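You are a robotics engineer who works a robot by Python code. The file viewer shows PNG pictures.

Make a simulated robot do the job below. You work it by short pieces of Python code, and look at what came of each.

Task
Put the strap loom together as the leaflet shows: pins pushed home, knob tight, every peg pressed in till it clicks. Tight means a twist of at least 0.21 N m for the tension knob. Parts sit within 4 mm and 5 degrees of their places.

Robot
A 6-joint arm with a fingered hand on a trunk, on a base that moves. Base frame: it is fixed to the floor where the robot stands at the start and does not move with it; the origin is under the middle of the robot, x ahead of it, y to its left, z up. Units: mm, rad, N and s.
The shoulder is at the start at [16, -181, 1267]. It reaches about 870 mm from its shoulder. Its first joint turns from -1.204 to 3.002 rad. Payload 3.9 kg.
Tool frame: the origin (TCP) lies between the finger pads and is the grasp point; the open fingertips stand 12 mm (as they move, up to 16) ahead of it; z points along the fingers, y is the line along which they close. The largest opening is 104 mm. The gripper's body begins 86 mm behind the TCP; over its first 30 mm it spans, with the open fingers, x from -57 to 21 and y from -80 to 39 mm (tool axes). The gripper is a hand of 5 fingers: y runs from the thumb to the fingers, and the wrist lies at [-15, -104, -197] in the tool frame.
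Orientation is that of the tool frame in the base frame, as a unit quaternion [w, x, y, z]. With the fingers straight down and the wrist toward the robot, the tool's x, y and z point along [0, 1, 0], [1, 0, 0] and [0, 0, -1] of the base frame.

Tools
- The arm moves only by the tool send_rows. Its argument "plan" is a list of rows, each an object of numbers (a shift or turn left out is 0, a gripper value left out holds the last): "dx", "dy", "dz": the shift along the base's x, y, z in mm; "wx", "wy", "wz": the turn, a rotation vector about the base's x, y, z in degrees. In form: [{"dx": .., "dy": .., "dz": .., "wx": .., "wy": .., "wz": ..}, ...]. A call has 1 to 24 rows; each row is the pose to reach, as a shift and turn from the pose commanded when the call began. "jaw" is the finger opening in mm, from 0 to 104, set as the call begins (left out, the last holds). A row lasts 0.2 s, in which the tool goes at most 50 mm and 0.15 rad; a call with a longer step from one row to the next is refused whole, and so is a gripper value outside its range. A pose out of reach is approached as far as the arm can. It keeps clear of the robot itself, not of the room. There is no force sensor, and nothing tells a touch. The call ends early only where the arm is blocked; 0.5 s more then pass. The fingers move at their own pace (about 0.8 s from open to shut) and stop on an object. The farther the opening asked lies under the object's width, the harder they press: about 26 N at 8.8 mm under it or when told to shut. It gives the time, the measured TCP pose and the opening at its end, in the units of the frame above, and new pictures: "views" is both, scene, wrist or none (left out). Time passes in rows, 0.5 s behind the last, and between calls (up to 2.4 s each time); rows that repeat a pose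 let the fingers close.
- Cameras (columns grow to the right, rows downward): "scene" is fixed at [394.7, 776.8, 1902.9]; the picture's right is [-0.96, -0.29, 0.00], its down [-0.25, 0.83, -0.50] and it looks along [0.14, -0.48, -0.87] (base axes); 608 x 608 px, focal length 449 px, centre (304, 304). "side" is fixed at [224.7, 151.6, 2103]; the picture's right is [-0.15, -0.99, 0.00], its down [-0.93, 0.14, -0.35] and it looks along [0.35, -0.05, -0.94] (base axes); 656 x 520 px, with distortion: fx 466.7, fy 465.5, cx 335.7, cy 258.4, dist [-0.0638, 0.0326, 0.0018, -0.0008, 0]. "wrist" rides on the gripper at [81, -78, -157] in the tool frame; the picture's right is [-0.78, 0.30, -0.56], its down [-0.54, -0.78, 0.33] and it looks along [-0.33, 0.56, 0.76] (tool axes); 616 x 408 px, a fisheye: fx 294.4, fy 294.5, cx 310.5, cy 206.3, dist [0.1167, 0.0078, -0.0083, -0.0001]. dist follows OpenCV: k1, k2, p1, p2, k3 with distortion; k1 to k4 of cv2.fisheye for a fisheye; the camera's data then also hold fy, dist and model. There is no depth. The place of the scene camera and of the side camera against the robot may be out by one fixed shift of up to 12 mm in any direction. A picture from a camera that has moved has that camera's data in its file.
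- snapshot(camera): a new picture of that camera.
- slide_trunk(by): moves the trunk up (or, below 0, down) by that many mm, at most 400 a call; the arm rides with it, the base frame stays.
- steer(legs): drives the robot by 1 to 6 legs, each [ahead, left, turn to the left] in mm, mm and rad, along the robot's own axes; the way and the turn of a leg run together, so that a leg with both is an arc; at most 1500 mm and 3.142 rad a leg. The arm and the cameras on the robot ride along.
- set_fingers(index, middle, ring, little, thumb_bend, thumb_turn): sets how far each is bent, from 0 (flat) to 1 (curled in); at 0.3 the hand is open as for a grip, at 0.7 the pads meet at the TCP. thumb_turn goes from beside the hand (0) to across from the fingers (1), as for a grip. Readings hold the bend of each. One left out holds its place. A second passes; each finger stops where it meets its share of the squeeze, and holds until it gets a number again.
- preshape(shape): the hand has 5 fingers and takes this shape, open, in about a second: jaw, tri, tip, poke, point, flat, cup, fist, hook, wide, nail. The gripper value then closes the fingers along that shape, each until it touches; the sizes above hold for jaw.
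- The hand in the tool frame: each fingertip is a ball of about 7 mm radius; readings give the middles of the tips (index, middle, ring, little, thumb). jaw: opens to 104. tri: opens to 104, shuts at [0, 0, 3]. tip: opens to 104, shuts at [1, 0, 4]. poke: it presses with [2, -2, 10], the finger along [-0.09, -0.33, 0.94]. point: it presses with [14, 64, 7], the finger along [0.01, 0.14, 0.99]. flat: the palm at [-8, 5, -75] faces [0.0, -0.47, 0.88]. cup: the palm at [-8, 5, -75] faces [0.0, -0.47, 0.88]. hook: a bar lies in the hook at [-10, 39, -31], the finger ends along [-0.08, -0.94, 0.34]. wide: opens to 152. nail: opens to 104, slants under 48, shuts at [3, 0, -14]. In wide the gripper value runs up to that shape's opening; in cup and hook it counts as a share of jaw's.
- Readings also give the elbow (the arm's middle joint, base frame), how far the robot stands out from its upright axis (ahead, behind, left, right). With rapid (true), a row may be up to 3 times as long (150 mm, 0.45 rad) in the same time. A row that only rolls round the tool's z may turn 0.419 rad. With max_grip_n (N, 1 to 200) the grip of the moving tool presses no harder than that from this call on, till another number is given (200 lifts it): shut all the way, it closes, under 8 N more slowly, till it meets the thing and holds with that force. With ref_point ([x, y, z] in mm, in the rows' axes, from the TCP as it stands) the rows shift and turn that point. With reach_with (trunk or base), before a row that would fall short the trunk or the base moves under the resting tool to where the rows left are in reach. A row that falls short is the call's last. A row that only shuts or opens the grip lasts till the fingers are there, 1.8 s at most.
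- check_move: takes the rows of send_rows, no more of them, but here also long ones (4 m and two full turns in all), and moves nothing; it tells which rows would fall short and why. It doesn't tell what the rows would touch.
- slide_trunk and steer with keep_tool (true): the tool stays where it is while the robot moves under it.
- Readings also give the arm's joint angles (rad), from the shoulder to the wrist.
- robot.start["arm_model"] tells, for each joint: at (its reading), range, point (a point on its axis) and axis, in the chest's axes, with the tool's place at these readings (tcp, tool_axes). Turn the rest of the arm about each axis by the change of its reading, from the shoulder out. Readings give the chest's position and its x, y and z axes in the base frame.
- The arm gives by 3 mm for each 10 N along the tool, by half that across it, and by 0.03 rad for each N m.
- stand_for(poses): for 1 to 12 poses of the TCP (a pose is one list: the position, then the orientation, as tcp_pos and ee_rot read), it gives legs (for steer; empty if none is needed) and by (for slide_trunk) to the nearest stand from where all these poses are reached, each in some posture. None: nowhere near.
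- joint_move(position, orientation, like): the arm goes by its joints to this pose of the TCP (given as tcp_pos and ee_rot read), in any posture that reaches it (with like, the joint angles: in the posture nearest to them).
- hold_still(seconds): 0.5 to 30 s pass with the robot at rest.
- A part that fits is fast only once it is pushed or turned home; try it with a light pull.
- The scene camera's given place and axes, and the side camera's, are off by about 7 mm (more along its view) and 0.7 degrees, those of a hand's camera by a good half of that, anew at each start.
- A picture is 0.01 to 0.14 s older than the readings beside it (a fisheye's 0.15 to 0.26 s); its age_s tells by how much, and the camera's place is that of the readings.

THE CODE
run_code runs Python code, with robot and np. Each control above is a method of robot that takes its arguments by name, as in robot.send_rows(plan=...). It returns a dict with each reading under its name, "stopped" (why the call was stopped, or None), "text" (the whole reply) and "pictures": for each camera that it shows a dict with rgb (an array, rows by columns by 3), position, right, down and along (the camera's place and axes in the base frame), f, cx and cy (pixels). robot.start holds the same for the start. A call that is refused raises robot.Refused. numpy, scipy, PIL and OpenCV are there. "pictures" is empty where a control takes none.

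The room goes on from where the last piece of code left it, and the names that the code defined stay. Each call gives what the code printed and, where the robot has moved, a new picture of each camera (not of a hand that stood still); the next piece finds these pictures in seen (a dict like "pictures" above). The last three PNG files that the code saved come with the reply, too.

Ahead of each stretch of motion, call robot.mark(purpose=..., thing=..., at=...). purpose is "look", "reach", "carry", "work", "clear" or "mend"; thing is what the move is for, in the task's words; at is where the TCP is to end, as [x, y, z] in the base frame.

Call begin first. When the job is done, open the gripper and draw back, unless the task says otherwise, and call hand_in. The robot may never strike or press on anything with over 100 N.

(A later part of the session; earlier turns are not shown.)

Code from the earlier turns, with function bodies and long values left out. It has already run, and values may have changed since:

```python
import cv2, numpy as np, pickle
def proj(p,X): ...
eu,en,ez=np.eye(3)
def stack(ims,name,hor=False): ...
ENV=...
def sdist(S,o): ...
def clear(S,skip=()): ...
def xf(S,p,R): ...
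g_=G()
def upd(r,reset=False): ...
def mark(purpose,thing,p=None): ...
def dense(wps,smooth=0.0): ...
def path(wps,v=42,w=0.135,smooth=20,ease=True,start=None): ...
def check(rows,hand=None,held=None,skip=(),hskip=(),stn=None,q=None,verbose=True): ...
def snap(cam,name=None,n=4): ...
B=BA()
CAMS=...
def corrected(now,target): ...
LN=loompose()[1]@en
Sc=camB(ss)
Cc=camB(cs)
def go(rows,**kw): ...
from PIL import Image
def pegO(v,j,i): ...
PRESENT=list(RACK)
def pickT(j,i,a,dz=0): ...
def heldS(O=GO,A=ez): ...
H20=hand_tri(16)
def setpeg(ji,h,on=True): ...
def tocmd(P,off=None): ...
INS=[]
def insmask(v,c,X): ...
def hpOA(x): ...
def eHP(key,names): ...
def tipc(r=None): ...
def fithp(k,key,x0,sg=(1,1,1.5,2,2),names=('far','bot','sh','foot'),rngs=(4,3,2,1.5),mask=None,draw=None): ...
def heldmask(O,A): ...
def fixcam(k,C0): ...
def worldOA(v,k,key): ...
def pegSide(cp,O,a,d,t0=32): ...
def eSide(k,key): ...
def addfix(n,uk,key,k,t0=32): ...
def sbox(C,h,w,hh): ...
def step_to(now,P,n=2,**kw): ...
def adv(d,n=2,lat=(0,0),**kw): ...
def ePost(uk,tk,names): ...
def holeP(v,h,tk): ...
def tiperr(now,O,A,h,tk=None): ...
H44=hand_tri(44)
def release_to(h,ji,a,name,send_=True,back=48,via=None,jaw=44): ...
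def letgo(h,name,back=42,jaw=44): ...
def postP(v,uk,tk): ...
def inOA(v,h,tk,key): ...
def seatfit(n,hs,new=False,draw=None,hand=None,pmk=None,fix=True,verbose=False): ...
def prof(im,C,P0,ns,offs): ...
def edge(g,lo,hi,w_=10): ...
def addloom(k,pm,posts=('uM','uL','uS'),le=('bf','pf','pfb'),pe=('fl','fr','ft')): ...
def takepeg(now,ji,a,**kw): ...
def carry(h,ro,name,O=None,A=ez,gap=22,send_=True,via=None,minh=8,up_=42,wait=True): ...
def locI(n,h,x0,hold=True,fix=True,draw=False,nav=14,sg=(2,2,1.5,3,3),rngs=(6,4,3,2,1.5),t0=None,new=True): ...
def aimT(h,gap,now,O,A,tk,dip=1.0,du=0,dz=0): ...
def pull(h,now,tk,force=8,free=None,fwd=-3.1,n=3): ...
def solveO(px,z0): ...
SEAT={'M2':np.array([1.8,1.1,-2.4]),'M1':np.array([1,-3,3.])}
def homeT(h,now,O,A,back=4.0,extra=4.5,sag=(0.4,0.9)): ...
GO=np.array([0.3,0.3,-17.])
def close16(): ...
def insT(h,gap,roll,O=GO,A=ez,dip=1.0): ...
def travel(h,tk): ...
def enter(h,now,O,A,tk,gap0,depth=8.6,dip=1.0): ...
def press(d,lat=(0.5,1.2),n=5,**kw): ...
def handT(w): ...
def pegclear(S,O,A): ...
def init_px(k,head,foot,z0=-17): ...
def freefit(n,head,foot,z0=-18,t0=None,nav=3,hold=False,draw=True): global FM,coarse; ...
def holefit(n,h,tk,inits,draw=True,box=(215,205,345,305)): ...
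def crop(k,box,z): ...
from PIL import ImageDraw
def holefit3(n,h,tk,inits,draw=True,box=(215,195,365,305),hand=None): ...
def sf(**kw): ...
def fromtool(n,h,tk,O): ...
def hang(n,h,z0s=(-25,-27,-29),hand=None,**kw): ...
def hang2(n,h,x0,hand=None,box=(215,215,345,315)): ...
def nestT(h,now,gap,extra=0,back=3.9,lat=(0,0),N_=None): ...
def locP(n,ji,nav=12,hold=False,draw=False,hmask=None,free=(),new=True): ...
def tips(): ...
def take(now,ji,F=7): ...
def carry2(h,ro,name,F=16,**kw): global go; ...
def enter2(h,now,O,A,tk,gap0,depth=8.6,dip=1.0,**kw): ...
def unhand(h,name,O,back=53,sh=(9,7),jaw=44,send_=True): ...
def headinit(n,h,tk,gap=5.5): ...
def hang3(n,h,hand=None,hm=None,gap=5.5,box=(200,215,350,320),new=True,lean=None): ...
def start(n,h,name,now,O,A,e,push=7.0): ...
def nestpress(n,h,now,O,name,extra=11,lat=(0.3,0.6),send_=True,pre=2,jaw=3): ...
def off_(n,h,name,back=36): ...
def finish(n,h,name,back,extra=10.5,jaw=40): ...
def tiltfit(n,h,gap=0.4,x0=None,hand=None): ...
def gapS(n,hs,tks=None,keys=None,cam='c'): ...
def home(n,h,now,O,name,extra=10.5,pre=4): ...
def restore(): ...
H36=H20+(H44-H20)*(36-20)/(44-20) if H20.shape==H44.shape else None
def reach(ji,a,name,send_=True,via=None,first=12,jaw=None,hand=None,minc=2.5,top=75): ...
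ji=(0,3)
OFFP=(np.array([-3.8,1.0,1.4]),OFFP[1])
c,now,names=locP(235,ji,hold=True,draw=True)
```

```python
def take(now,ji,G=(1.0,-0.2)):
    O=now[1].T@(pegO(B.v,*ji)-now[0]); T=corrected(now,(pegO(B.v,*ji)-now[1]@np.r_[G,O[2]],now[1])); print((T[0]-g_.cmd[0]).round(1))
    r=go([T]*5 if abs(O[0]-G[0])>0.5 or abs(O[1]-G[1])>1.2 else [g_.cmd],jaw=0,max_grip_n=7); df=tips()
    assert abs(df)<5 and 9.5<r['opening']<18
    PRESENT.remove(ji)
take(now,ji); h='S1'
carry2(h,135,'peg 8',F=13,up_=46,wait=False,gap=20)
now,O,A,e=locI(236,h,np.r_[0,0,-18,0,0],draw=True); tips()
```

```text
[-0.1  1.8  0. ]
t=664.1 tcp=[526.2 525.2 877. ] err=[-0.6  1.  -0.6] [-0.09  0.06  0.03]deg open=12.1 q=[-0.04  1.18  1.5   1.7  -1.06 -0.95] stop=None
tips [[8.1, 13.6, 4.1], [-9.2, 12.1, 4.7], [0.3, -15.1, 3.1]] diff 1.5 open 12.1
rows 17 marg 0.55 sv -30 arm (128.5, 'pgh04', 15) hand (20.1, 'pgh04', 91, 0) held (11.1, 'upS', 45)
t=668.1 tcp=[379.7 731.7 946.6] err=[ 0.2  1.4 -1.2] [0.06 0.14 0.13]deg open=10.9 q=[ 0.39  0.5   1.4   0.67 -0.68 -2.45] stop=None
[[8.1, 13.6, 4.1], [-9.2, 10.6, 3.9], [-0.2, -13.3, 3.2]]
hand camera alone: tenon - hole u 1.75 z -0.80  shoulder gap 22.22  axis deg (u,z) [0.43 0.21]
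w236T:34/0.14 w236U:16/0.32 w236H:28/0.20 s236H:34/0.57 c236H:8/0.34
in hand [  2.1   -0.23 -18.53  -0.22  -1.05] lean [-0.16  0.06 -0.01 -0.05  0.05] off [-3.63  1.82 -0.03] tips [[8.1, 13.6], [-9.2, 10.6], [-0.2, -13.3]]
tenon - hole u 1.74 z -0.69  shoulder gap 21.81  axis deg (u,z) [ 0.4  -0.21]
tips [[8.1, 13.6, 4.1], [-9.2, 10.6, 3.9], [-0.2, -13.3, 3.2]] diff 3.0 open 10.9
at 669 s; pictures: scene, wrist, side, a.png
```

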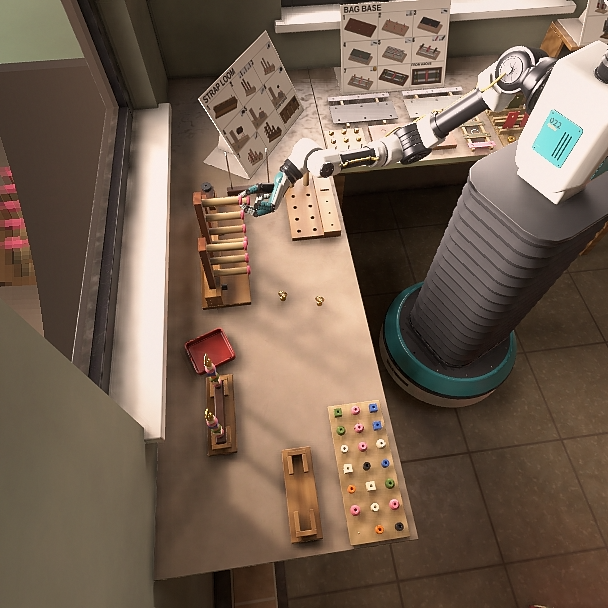

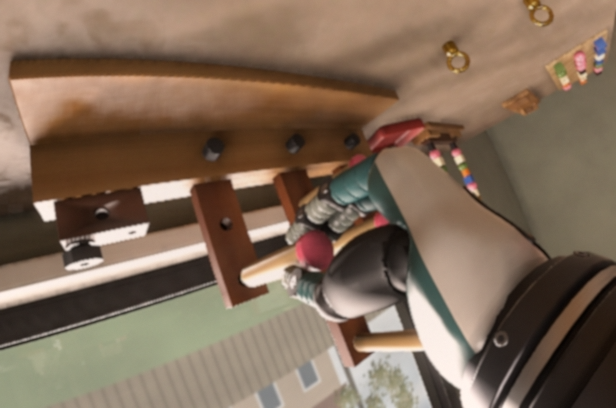

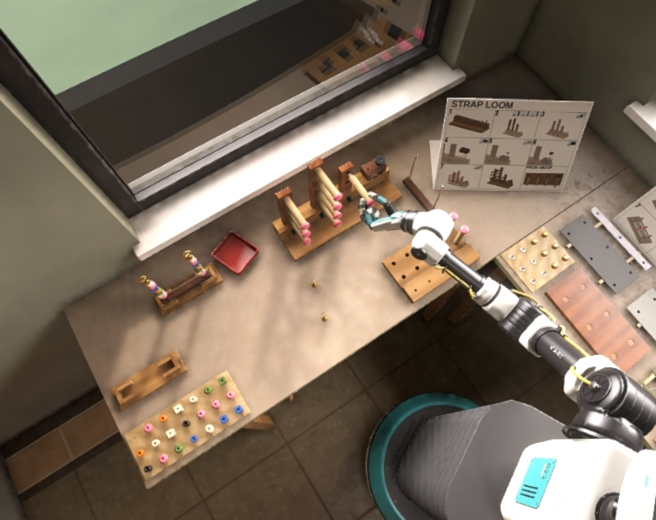

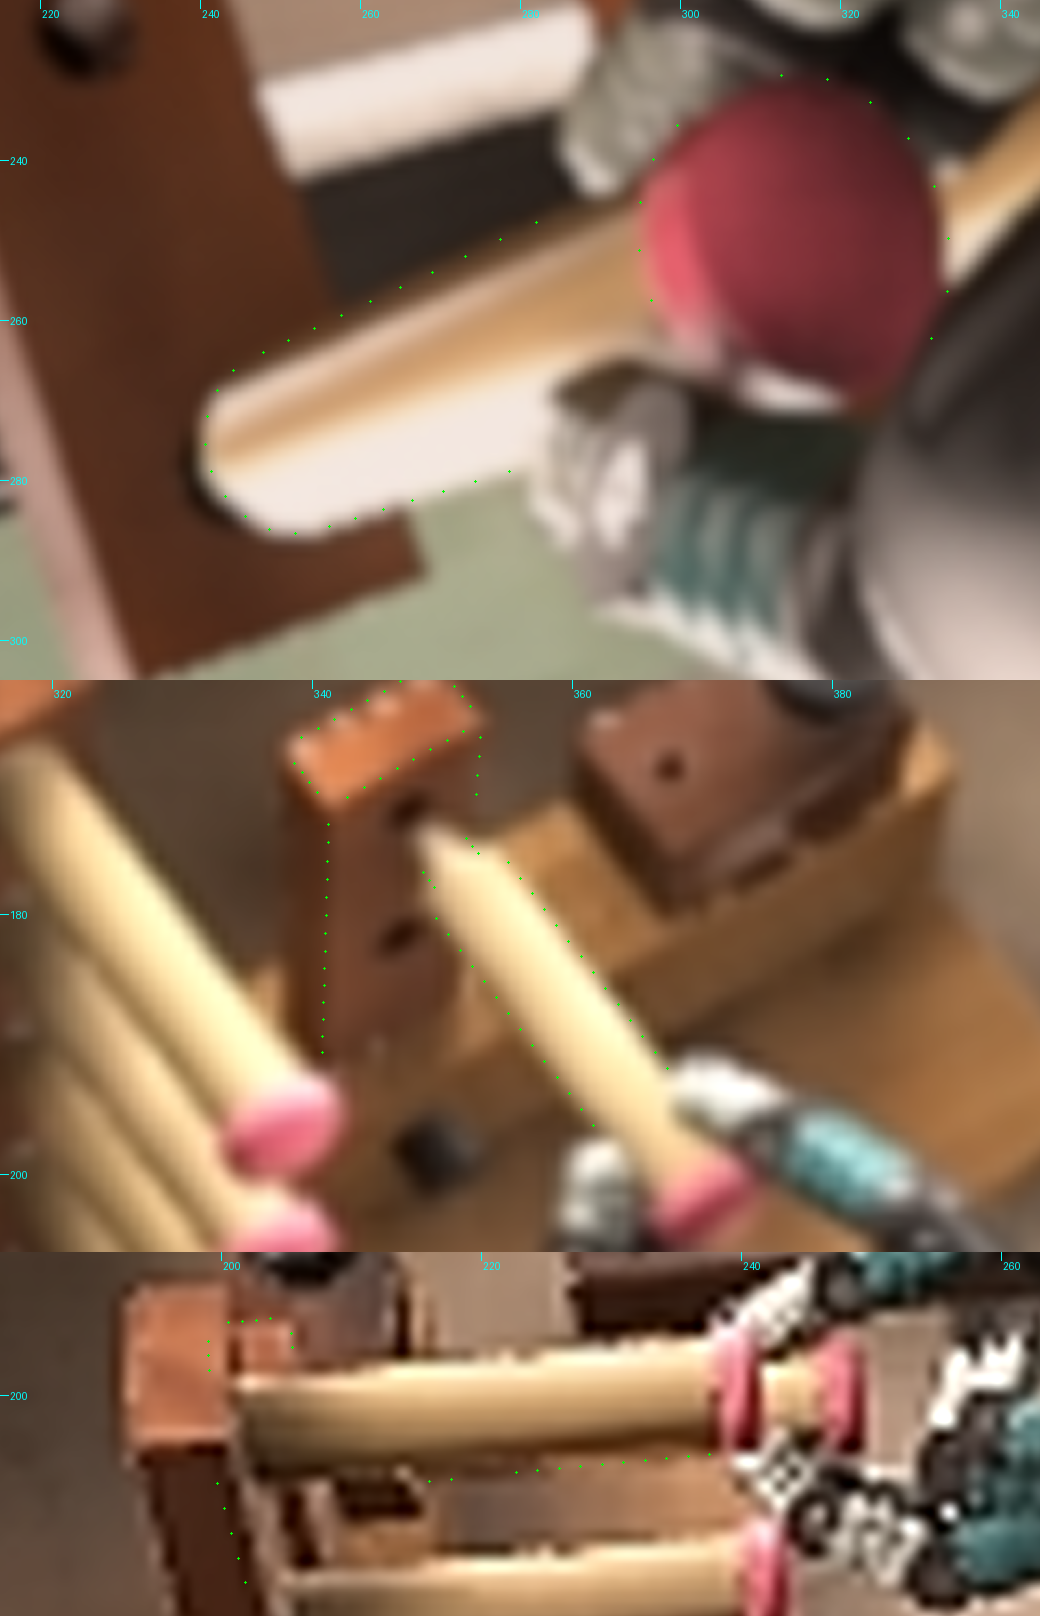

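```python
now,O,A,e=start(236,h,'peg 8',now,O,A,e)
```

```text
move [-1.1 15.8  1.8] [-0.7  0.   0.4] [15.8 12.6  9.3  6.1]
t=669.8 tcp=[377.6 747.2 947.9] err=[-0.6  1.1 -1.6] [ 0.15 -0.12  0.4 ]deg open=11.3 q=[ 0.46  0.49  1.32  0.71 -0.71 -2.51] stop=None
tips [[9.9, 12.4, 4.0], [-9.2, 10.6, 3.9], [-0.2, -13.3, 3.2]] diff 1.8 open 11.3
hand camera alone: tenon - hole u 0.37 z 0.21  shoulder gap 10.06  axis deg (u,z) [0.2  0.33]
w237T:34/0.14 w237U:16/0.17 w237H:25/0.15 s237H:33/0.60 c237H:11/0.37
in hand [  2.15  -0.1  -18.92  -0.15  -1.4 ] lean [ 3.21 -0.09  0.02 -0.14 -0.04] off [-3.79  0.34 -0.04] tips [[9.9, 12.4], [-9.2, 10.6], [-0.2, -13.3]]
tenon - hole u 0.37 z 0.19  shoulder gap 10.03  axis deg (u,z) [0.18 0.29]
tips [[9.9, 12.4, 4.0], [-9.2, 10.6, 3.9], [-0.2, -13.3, 3.2]] diff 1.8 open 11.3
t=671.2 tcp=[378.1 750.4 948.9] err=[-0.3 -3.3 -0.9] [ 0.   -0.09  0.34]deg open=11.4 q=[ 0.48  0.49  1.28  0.72 -0.7  -2.54] stop=None
tips [[9.9, 12.4, 4.0], [-9.3, 11.0, 2.2], [-0.2, -13.3, 3.2]] diff 1.4 open 11.4
hand camera alone: tenon - hole u -0.09 z 0.38  shoulder gap 5.51  axis deg (u,z) [0.22 1.33]
w238T:34/0.13 w238U:16/0.21 w238H:26/0.28 s238H:33/0.71 c238H:14/0.22
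in hand [  2.72   0.68 -19.11  -0.91  -2.16] lean [ 3.34 -0.    0.02 -0.17 -0.06] off [-4.27 -2.71 -1.18] tips [[9.9, 12.4], [-9.3, 11.0], [-0.2, -13.3]]
tenon - hole u -0.04 z 0.36  shoulder gap 5.71  axis deg (u,z) [0.17 1.38]
at 672 s; pictures: scene, wrist, side, a.png
```

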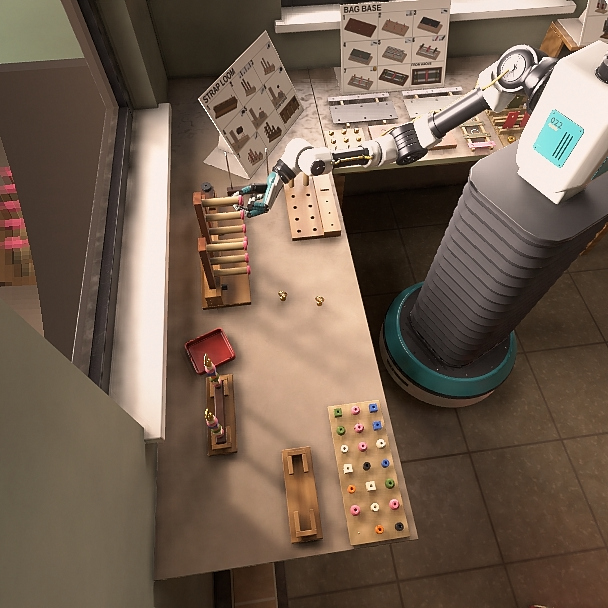

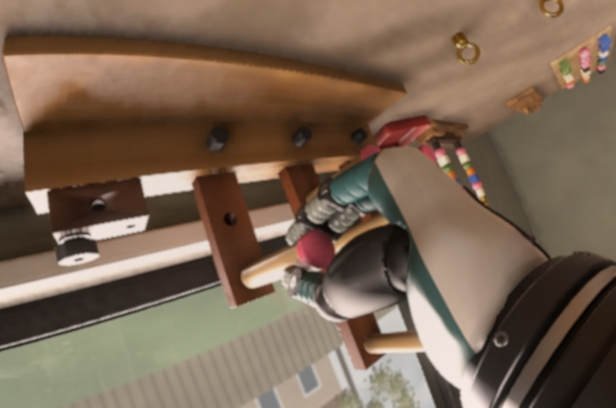

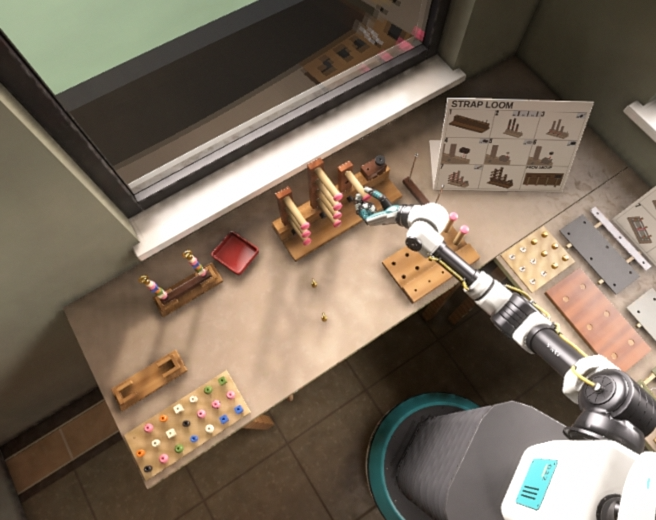

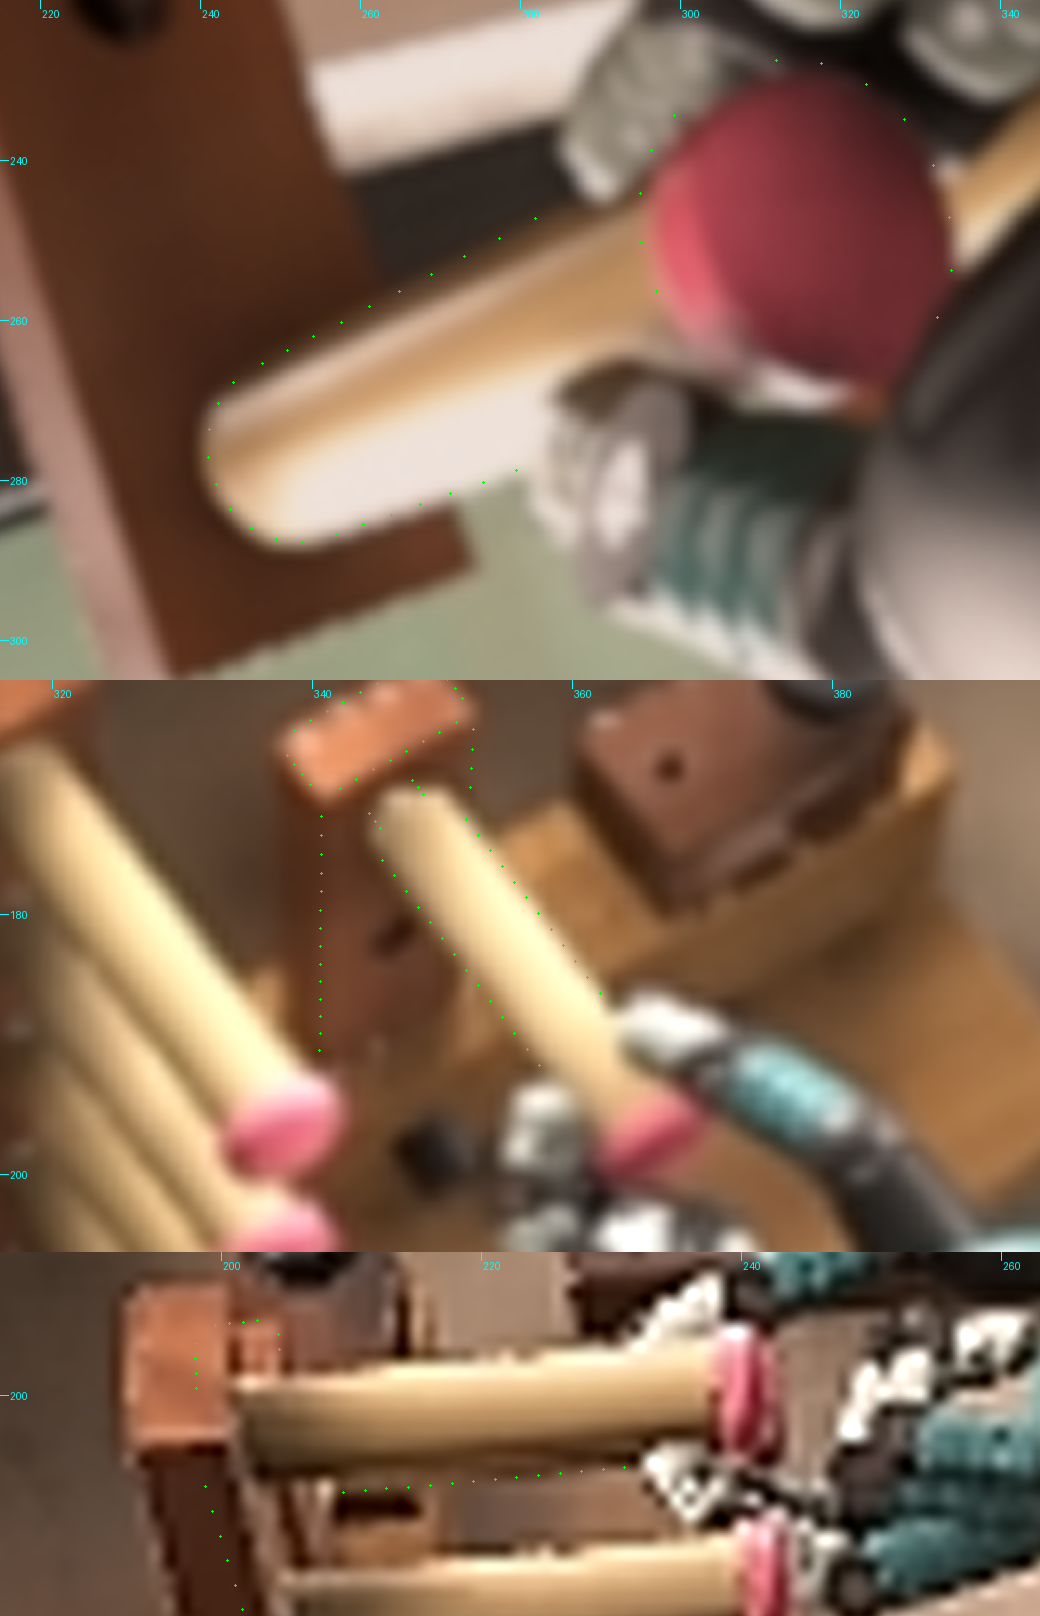

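```python
unhand(h,'peg 8',None,back=49,sh=(1,0),jaw=40)
r=robot.hold_still(seconds=0.5); upd(r)
now,O,A=hang3(239,h,lean=-2.5)
hs=['M2','M1','M0','L3','L2','L1','L0']
print('side',gapS(239,hs,cam='s'),gapS(239,[h],keys={h:'ih239'},cam='s'))
nestpress(239,h,now,O,'peg 8',extra=10.5,pre=4,send_=False);
stack([B.draw(['w239I'],(200,215,350,320),6),B.draw(['s239I'],sbox(Sc,h,42,30),13)],'a.png')
```

```text
rows=4 ikerr=0.0 marg=0.45 sv=-67..-62 dq=0.11 arm=(120.9, 'wire2', 0) hand=(36.1, 'ihL1', 81, 0) held=(1000000000.0,) qend=[ 0.32  0.52  1.5   0.64 -0.71 -2.37]
t=673.9 tcp=[378.3 705.9 948.4] err=[-1.3  1.2 -0.7] [ 0.04 -0.28  0.38]deg open=40.8 q=[ 0.3   0.52  1.52  0.64 -0.71 -2.36] stop=None
uM lean [-2.96 -0.29 -0.02 -0.17 -0.09]; uL lean [-3.16 -0.09  0.03  0.04  0.11]; uS lean [-1.47 -0.06 -0.03 -0.13 -0.05]; 
L0 gap, tilt u, z [ 0.03 -0.21 -1.88] +- [0.61 1.45 1.61]
init [5.5 0.5 1. ]
52.9 [5.39 0.54 0.68]
in tool: head [ 2.5  2.1 22.7] at tips [2.8 3.  3.5] [-1.  -2.8]
side {'M2': 2.6, 'M1': 1.85, 'M0': 1.08, 'L3': 3.89, 'L2': 3.09, 'L1': 2.09, 'L0': 2.62} {'S1': 7.49}
contact at 10.3 post back at 13.5 end 29.5 lat [1.  0.  1.2] [1.9 0.  2.3] 10 rows
at 674 s; pictures: scene, wrist, side, a.png
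```

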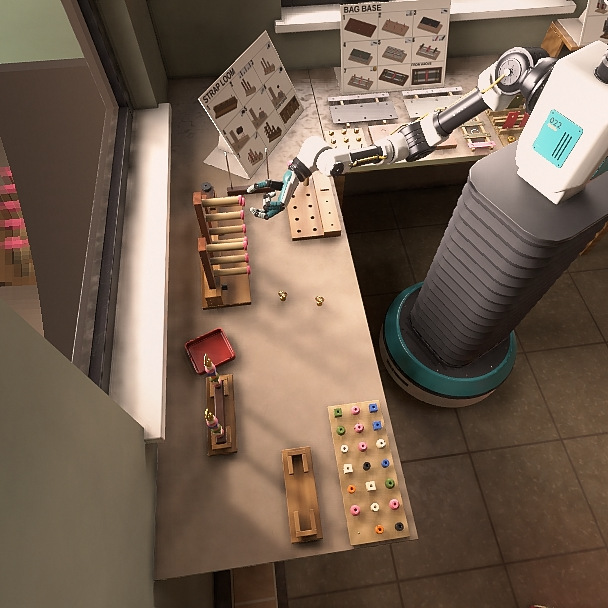

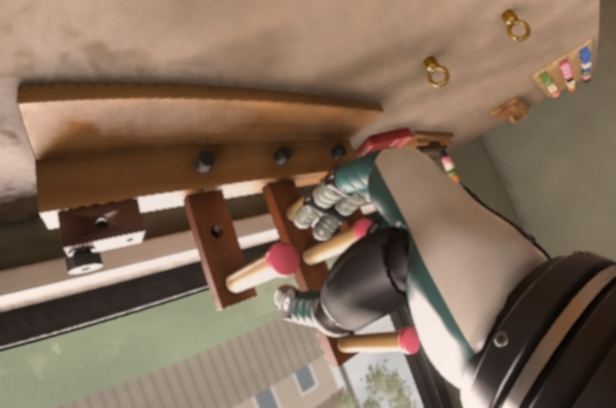

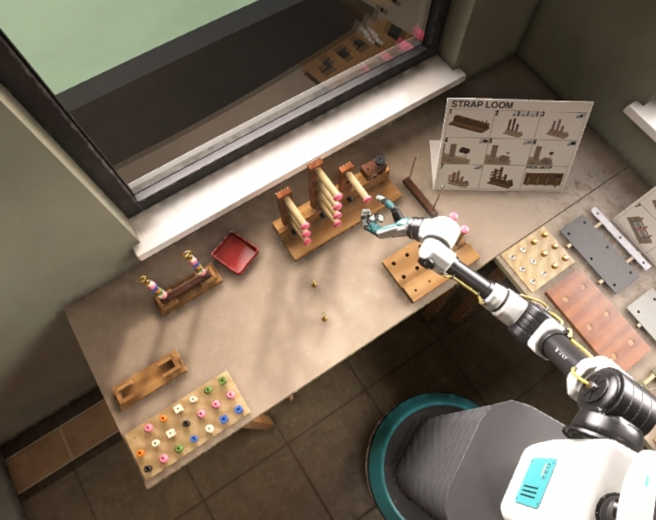

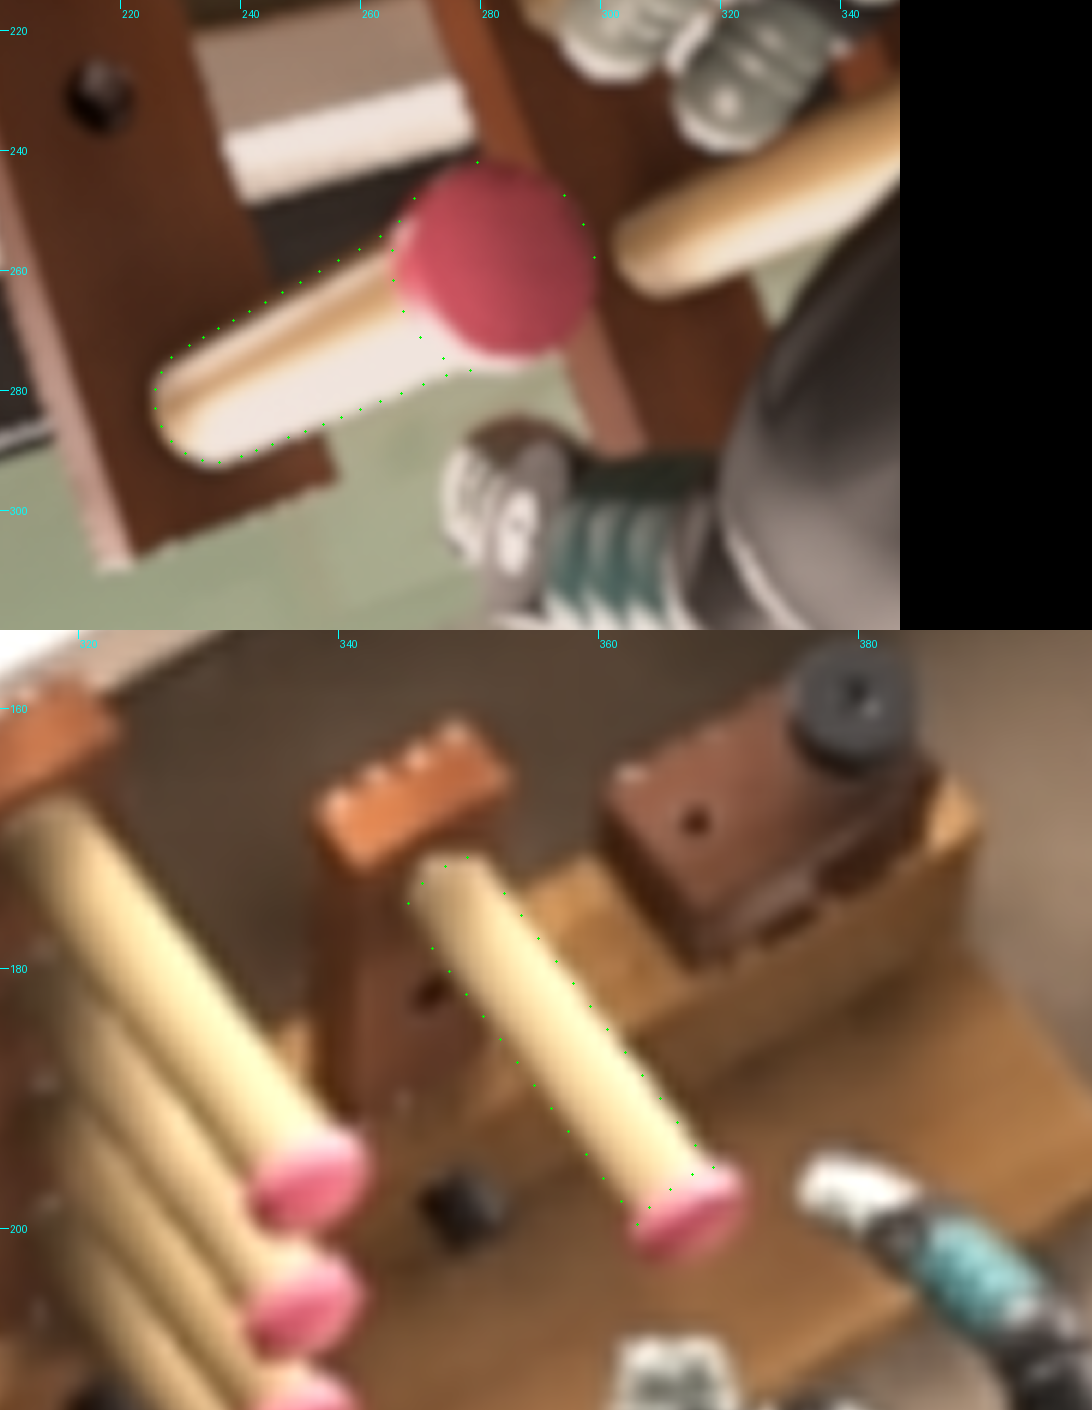

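```python
now,x=home(239,h,now,O,'peg 8',extra=10)
print('side',gapS(240,[h],keys={h:'ih240'},cam='s'))
stack([B.draw(['w240I'],(200,215,350,320),6),B.draw(['s240I'],sbox(Sc,h,42,30),13)],'a.png')
```

```text
contact at 10.3 post back at 13.5 end 29.0 lat [1.  0.  1.2] [1.9 0.  2.3] 10 rows
t=676.8 tcp=[380.7 726.6 949.3] err=[-0.6 -7.2 -2.2] [-0.28 -0.12  0.14]deg open=6.7 q=[ 0.39  0.52  1.4   0.69 -0.72 -2.45] stop=None
tips [[8.6, 4.0, 2.2], [-9.2, 6.4, 2.4], [0.7, -4.3, -0.2]] diff -2.4 open 6.7
uM lean [-3.   -0.26 -0.02 -0.15 -0.08]; uL lean [-3.17 -0.03  0.01  0.01  0.05]; uS lean [ 3.59  0.1   0.06 -0.28 -0.04]; 
L0 gap, tilt u, z [ 4.24 -4.9   3.68] +- [0.9  0.74 0.41]
42.7 [ 0.53 -1.35 -0.14]
42.6 [ 0.56 -1.36 -0.14]
42.6 [ 0.55 -1.35 -0.14]
35.3 [ 1.6   0.37 -0.19]
in tool: head [ 1.3  0.3 10.5] at tips [1.4 0.3 3.5] [-0.9 -0.3]
tilt [ 0.21 -1.24 -0.13] head in tool [ 1.2  0.4 10.9]
off [-3.3 -6.9 -0.6] gap by centroid 1.1
side {'S1': 1.07}
at 677 s; pictures: scene, wrist, side, a.png
```

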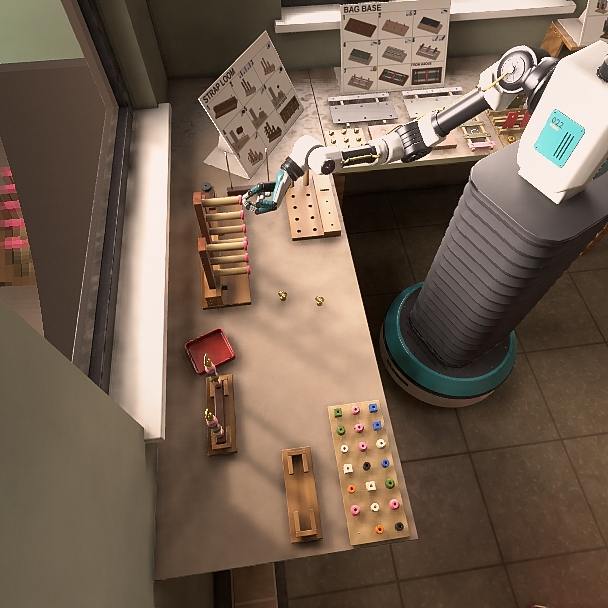

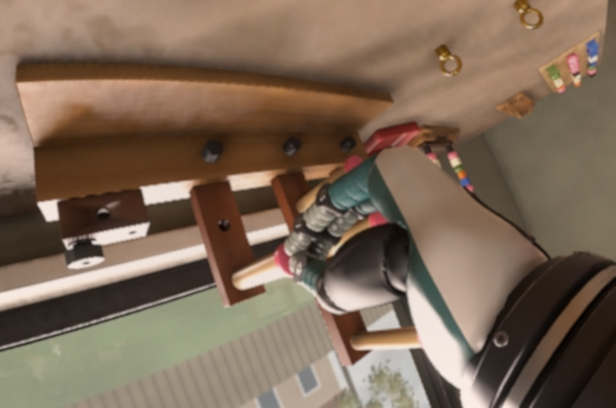

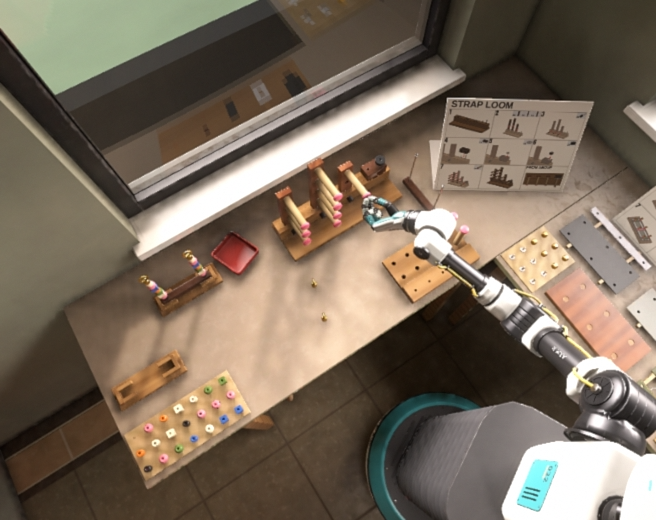

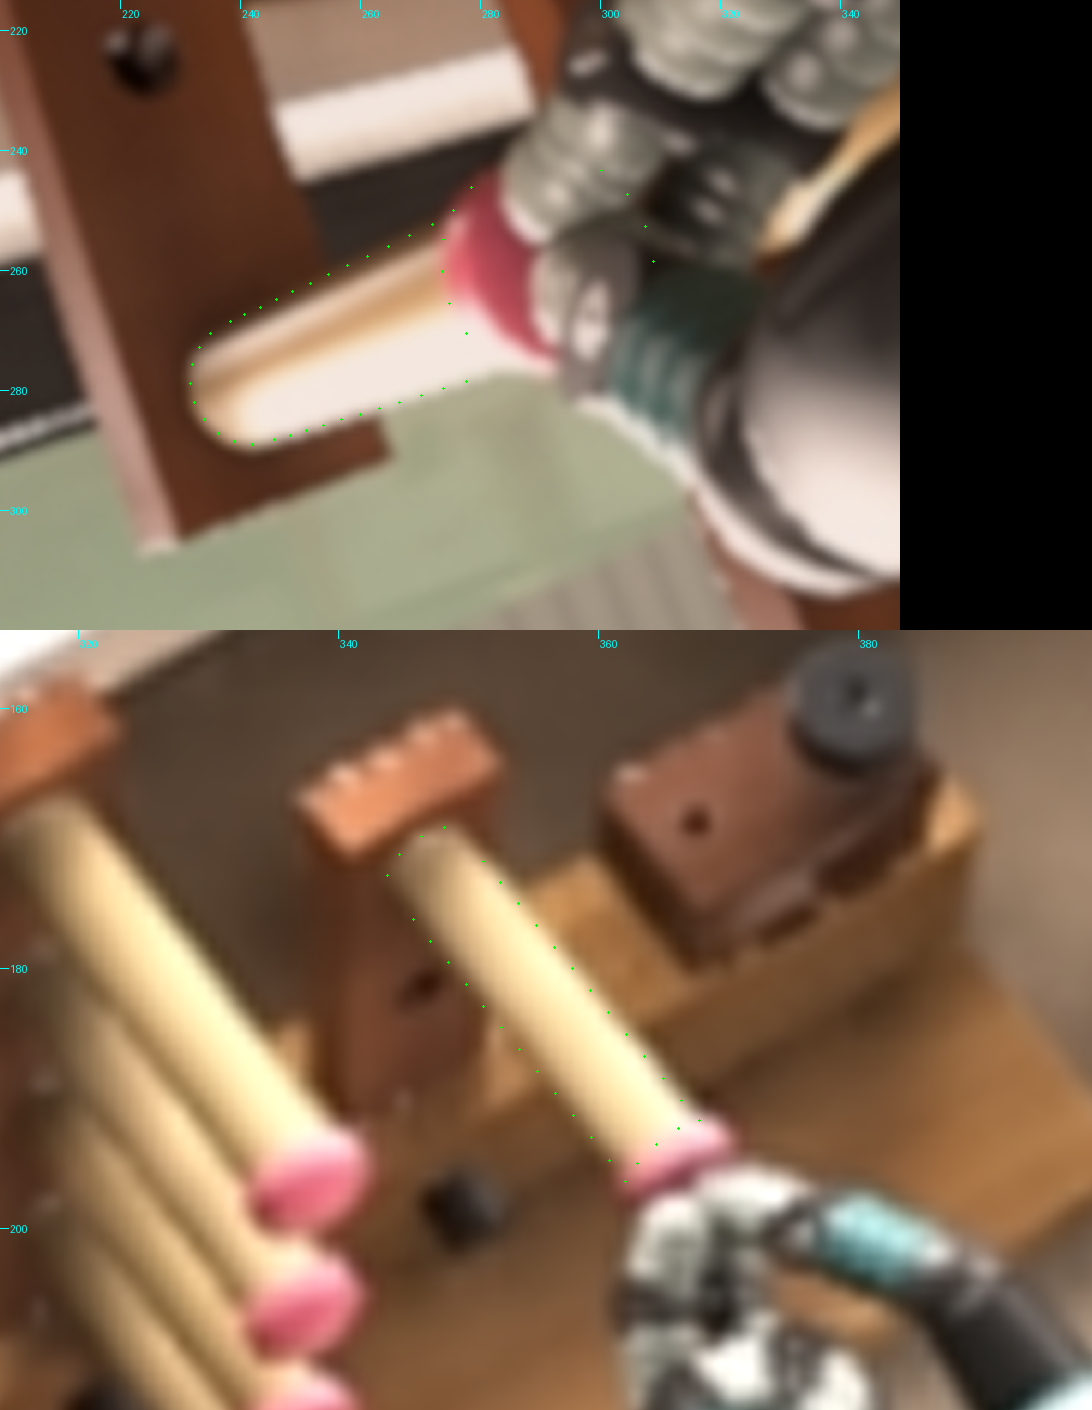

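```python
SEAT['L0']=np.array([0.3,-1.3,0.])
now=off_(241,h,'peg 8',back=36)
print('side',gapS(241,INS,cam='s'))
ji=(1,4)
for a,top in((140,70),(145,70),(150,70)): print(a,top); reach(ji,a,'peg 9',send_=False,first=6,top=top)
```

```text
t=678.4 tcp=[381.4 699.3 952.4] err=[-0.2  1.6  0.9] [ 0.02 -0.17  0.26]deg open=3.3 q=[ 0.27  0.54  1.56  0.63 -0.72 -2.33] stop=None
uM lean [-2.97 -0.26 -0.02 -0.15 -0.08]; uL lean [-3.07 -0.02  0.03  0.05  0.08]; uS lean [-1.7   0.23 -0.05 -0.14 -0.  ]; 
S1 gap, tilt u, z [ 4.26 -0.13  0.18] +- [1.18 0.57 0.28]
{'M2': 0.6, 'M1': -0.2, 'M0': 0.0, 'L3': 1.0, 'L2': 0.2, 'L1': -0.0, 'L0': 0.5, 'S1': -2.0}
side {'M2': 2.57, 'M1': 1.82, 'M0': 1.04, 'L3': 4.1, 'L2': 3.19, 'L1': 2.14, 'L0': 1.08, 'S1': 2.47}
140 70
rows=18 ikerr=0.0 marg=0.78 sv=-79..-32 dq=0.18 arm=(119.6, 'leaf1', 17) hand=(11.3, 'wire2', 75, 15) held=(1000000000.0,) qend=[ 0.12  1.1   1.29  1.53 -1.05 -0.79]
end [[-1.0, 0.0, 58.0], [-0.0, 0.0, 19.0], [0.0, 0.0, 6.0]] own peg (10.6, 89) others (dense) (11.3, 'wire2')
145 70
rows=18 ikerr=0.0 marg=0.79 sv=-79..-35 dq=0.18 arm=(115.3, 'leaf1', 17) hand=(11.0, 'wire2', 75, 15) held=(1000000000.0,) qend=[ 0.19  1.07  1.23  1.54 -1.14 -0.91]
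end [[-0.0, 0.0, 57.0], [-0.0, 0.0, 19.0], [0.0, 0.0, 6.0]] own peg (10.6, 89) others (dense) (11.0, 'wire2')
150 70
rows=17 ikerr=0.0 marg=0.77 sv=-79..-38 dq=0.18 arm=(111.4, 'leaf1', 16) hand=(11.2, 'wire2', 17, 15) held=(1000000000.0,) qend=[ 0.26  1.04  1.16  1.54 -1.23 -1.03]
end [[-1.0, 0.0, 59.0], [-0.0, 0.0, 20.0], [0.0, 0.0, 6.0]] own peg (10.8, 89) others (dense) (11.2, 'wire2')
at 678 s; pictures: scene, wrist, side
```

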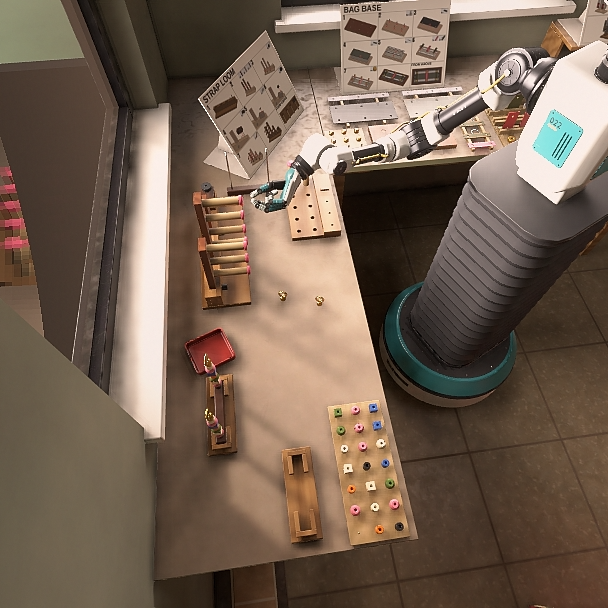

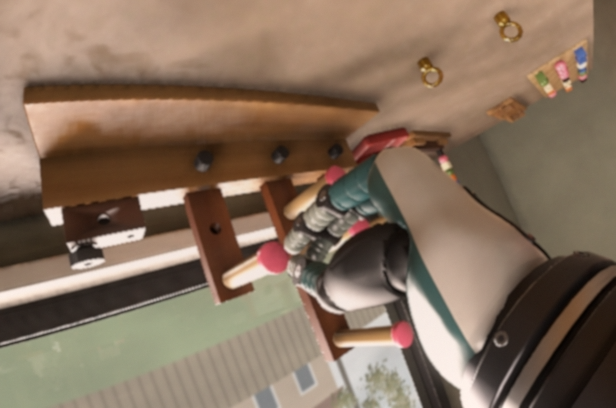

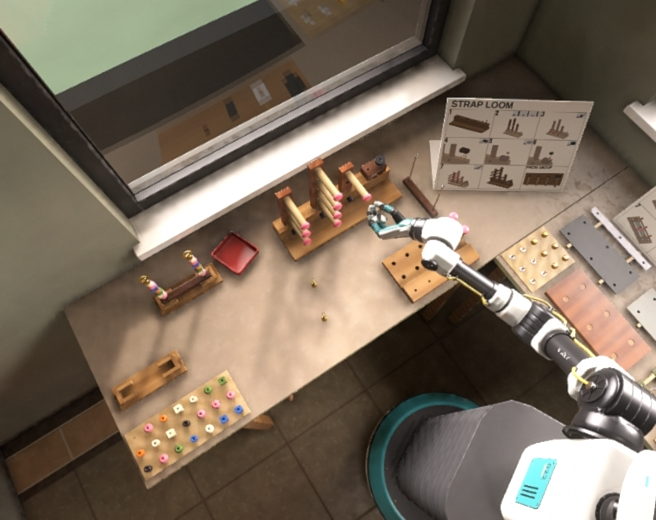

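```python
SEAT['S1']=np.array([0.3,-0.5,0.])
def over(k,c,pts,box,z):
    im=crop(k,box,z); d=ImageDraw.Draw(im)
    for u,v in proj(c,np.array(pts,float)):
        x=(u+0.5-box[0])*z; y=(v+0.5-box[1])*z; d.ellipse((x-2,y-2,x+2,y+2),fill='lime')
    return im
W2=[[575,650,z] for z in np.linspace(800,962,5)]+[[574,774,z] for z in np.linspace(800,962,5)]
snap('side','s242',n=12); snap('scene','c242',n=12)
ims=[over('s234',Sc,W2,(395,140,475,235),7),over('c241',Cc,W2,(210,140,300,205),7),over('w211',CAMS['w211'](B.v),W2,(300,290,500,408),4)]
Wd=Image.new('RGB',(1200,1150)); Wd.paste(ims[0],(0,0)); Wd.paste(ims[1],(565,0)); Wd.paste(ims[2],(0,670)); Wd.save('a.png')
```

```text
at 678 s; pictures: a.png
```

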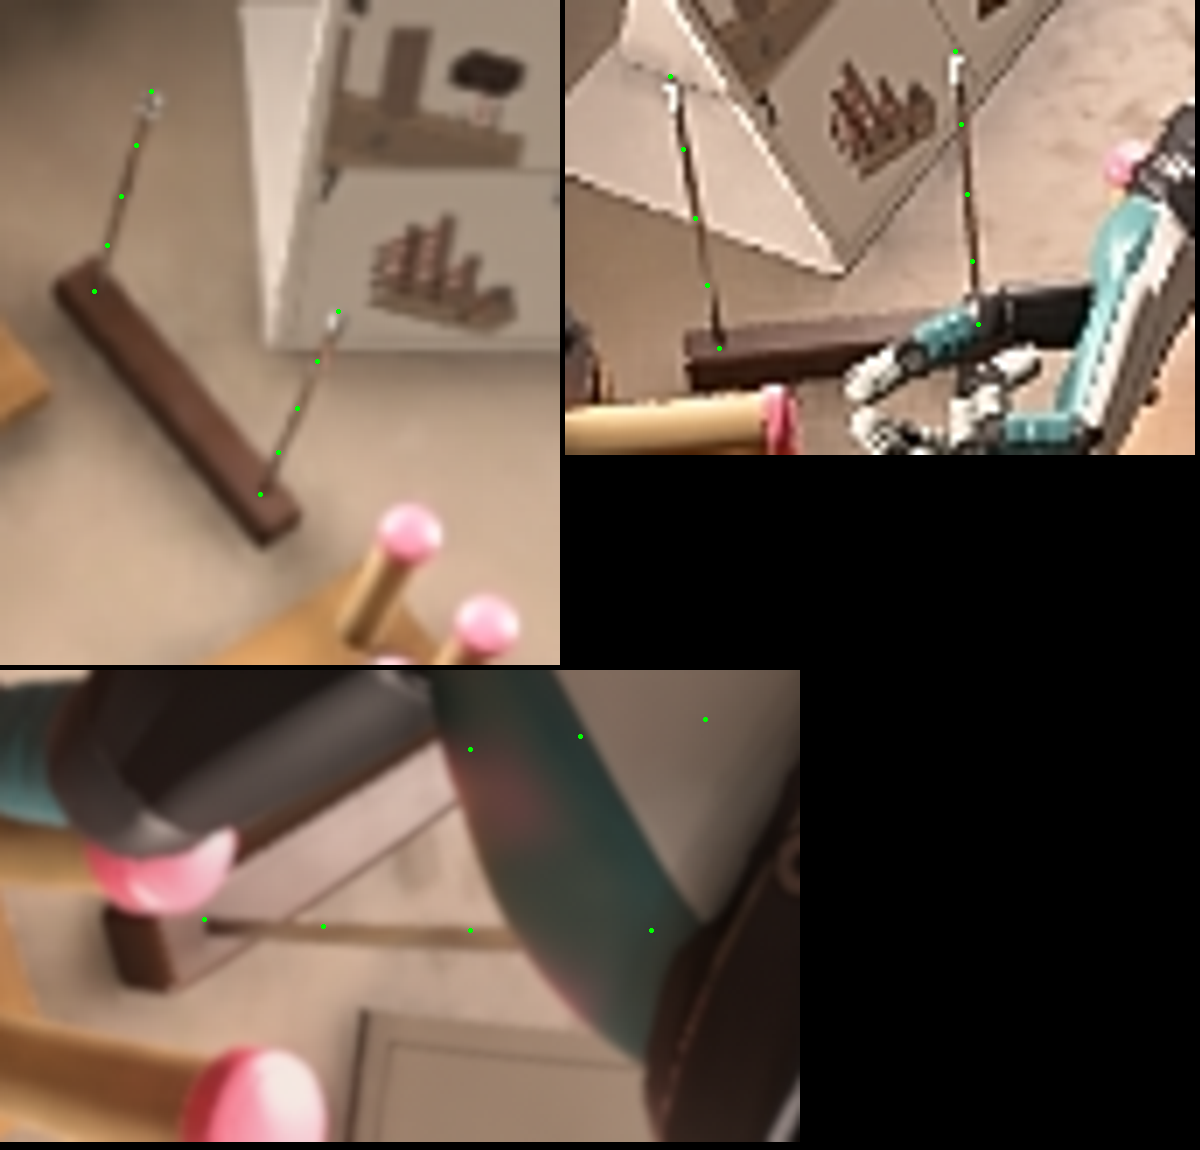

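```python
OFFP=(np.array([-3.9,0.4,1.1]),OFFP[1])
rows=reach(ji,140,'peg 9',first=6,jaw=42,top=70)
c,now,names=locP(243,ji,hold=True,draw=True)
```

```text
rows=18 ikerr=0.0 marg=0.78 sv=-79..-32 dq=0.18 arm=(119.6, 'leaf1', 17) hand=(11.3, 'wire2', 75, 15) held=(1000000000.0,) qend=[ 0.12  1.1   1.29  1.53 -1.05 -0.79]
end [[-1.0, 0.0, 58.0], [-0.0, 0.0, 19.0], [0.0, 0.0, 6.0]] own peg (10.6, 89) others (dense) (11.3, 'wire2')
t=682.6 tcp=[575.9 576.9 876.5] err=[-0.7  3.6 -1.4] [0.11 0.09 0.45]deg open=42.0 q=[ 0.12  1.1   1.29  1.54 -1.06 -0.8 ] stop=None
w243p14:32/0.21 w243p04:47/0.25 w243L:104/0.12 w243m:0/-1.00 w243y:0/-1.00 w243l:14/0.12 w243x:0/-1.00 w243s:33/0.26 w243z:14/0.39 w243O:36/0.23
w243 [573.2 574.5 879.4] -cmd [-3.41  1.18  1.46] [-0.12 -0.08  0.13] sd [0.06 0.12 0.22]
peg in tool [  1.25   0.2  -16.63] [-0.11 -0.06] off [-3.41  1.18  1.46]
Traceback (most recent call last):
  File "code451", line 3, in <module>
    c,now,names=locP(243,ji,hold=True,draw=True)
                ~~~~^^^^^^^^^^^^^^^^^^^^^^^^^^^^
  File "code404", line 10, in locP
    if draw: B.draw(names,(120,0,600,408),2.4,'a.png')
             ~~~~~~^^^^^^^^^^^^^^^^^^^^^^^^^^^^^^^^^^^
TypeError: over() got an unexpected keyword argument 'extra'
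at 683 s; pictures: scene, wrist, side
```

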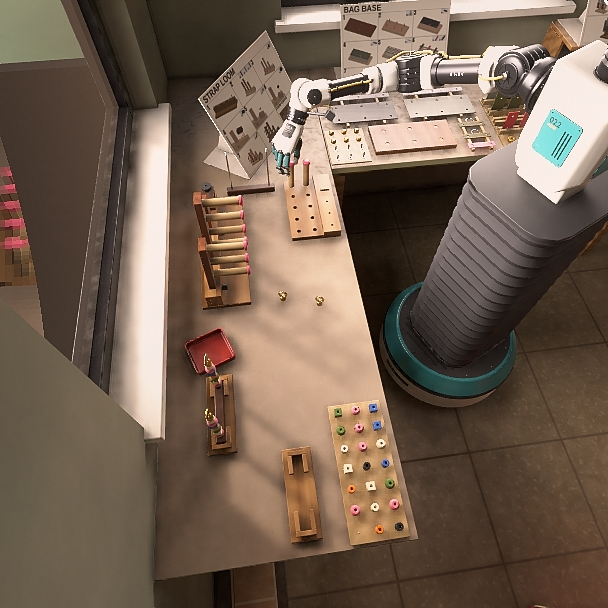

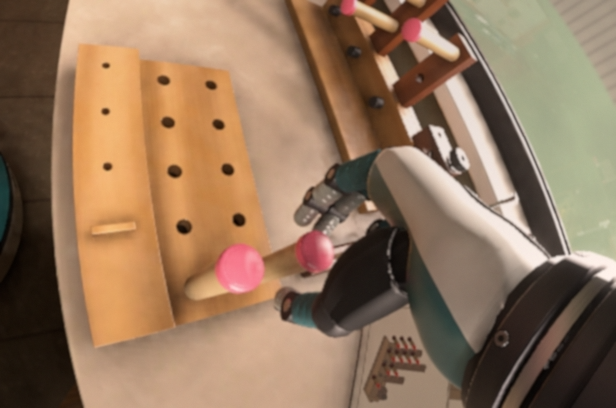

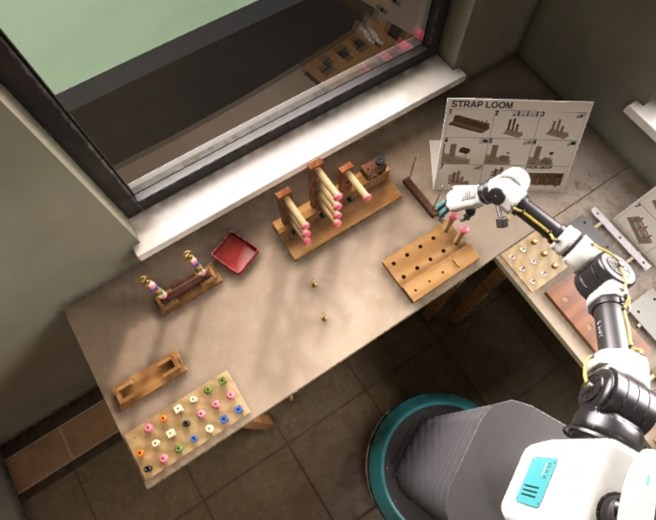

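```python
import glob,ast
over2=over
for f in glob.glob('*.py'):
    s=open(f).read()
    try: t=ast.parse(s)
    except Exception as e: continue
    for nd in t.body:
        if isinstance(nd,ast.FunctionDef) and nd.name in('over','crop','tips','take','start','home','finish','hang','sf','off_'): print(f,nd.name,[a.arg for a in nd.args.args])
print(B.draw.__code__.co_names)
```

```text
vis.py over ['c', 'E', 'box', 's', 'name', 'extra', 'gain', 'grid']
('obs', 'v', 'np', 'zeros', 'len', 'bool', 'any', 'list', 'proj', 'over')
at 683 s; pictures: none, as the robot has not moved
```

```python
s=open('vis.py').read()
for nd in ast.parse(s).body:
    if isinstance(nd,ast.FunctionDef) and nd.name=='over': exec(ast.get_source_segment(s,nd),globals())
c,now,names=locP(243,ji,draw=True,new=False)
h='S0'; PRESENT.remove(ji)
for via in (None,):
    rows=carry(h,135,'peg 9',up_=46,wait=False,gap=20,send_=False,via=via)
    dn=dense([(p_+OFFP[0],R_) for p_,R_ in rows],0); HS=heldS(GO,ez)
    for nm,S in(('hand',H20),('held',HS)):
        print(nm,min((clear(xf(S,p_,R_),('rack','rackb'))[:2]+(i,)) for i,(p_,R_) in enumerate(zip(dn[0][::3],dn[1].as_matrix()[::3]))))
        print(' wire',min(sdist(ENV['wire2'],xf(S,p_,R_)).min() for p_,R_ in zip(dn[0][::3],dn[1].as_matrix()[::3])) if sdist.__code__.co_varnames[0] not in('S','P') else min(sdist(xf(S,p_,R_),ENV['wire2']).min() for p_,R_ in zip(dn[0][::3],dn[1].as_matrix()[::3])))
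PRESENT.insert(0,ji)
```

```text
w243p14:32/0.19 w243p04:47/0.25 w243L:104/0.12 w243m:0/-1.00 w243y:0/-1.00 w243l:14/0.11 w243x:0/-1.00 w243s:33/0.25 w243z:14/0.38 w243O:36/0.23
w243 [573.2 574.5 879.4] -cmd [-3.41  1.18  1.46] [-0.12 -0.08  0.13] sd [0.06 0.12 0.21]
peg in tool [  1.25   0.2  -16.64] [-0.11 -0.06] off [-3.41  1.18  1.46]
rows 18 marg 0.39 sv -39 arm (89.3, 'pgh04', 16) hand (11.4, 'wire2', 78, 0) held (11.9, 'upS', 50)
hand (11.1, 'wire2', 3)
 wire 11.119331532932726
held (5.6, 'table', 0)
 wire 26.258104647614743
at 683 s; pictures: a.png
```

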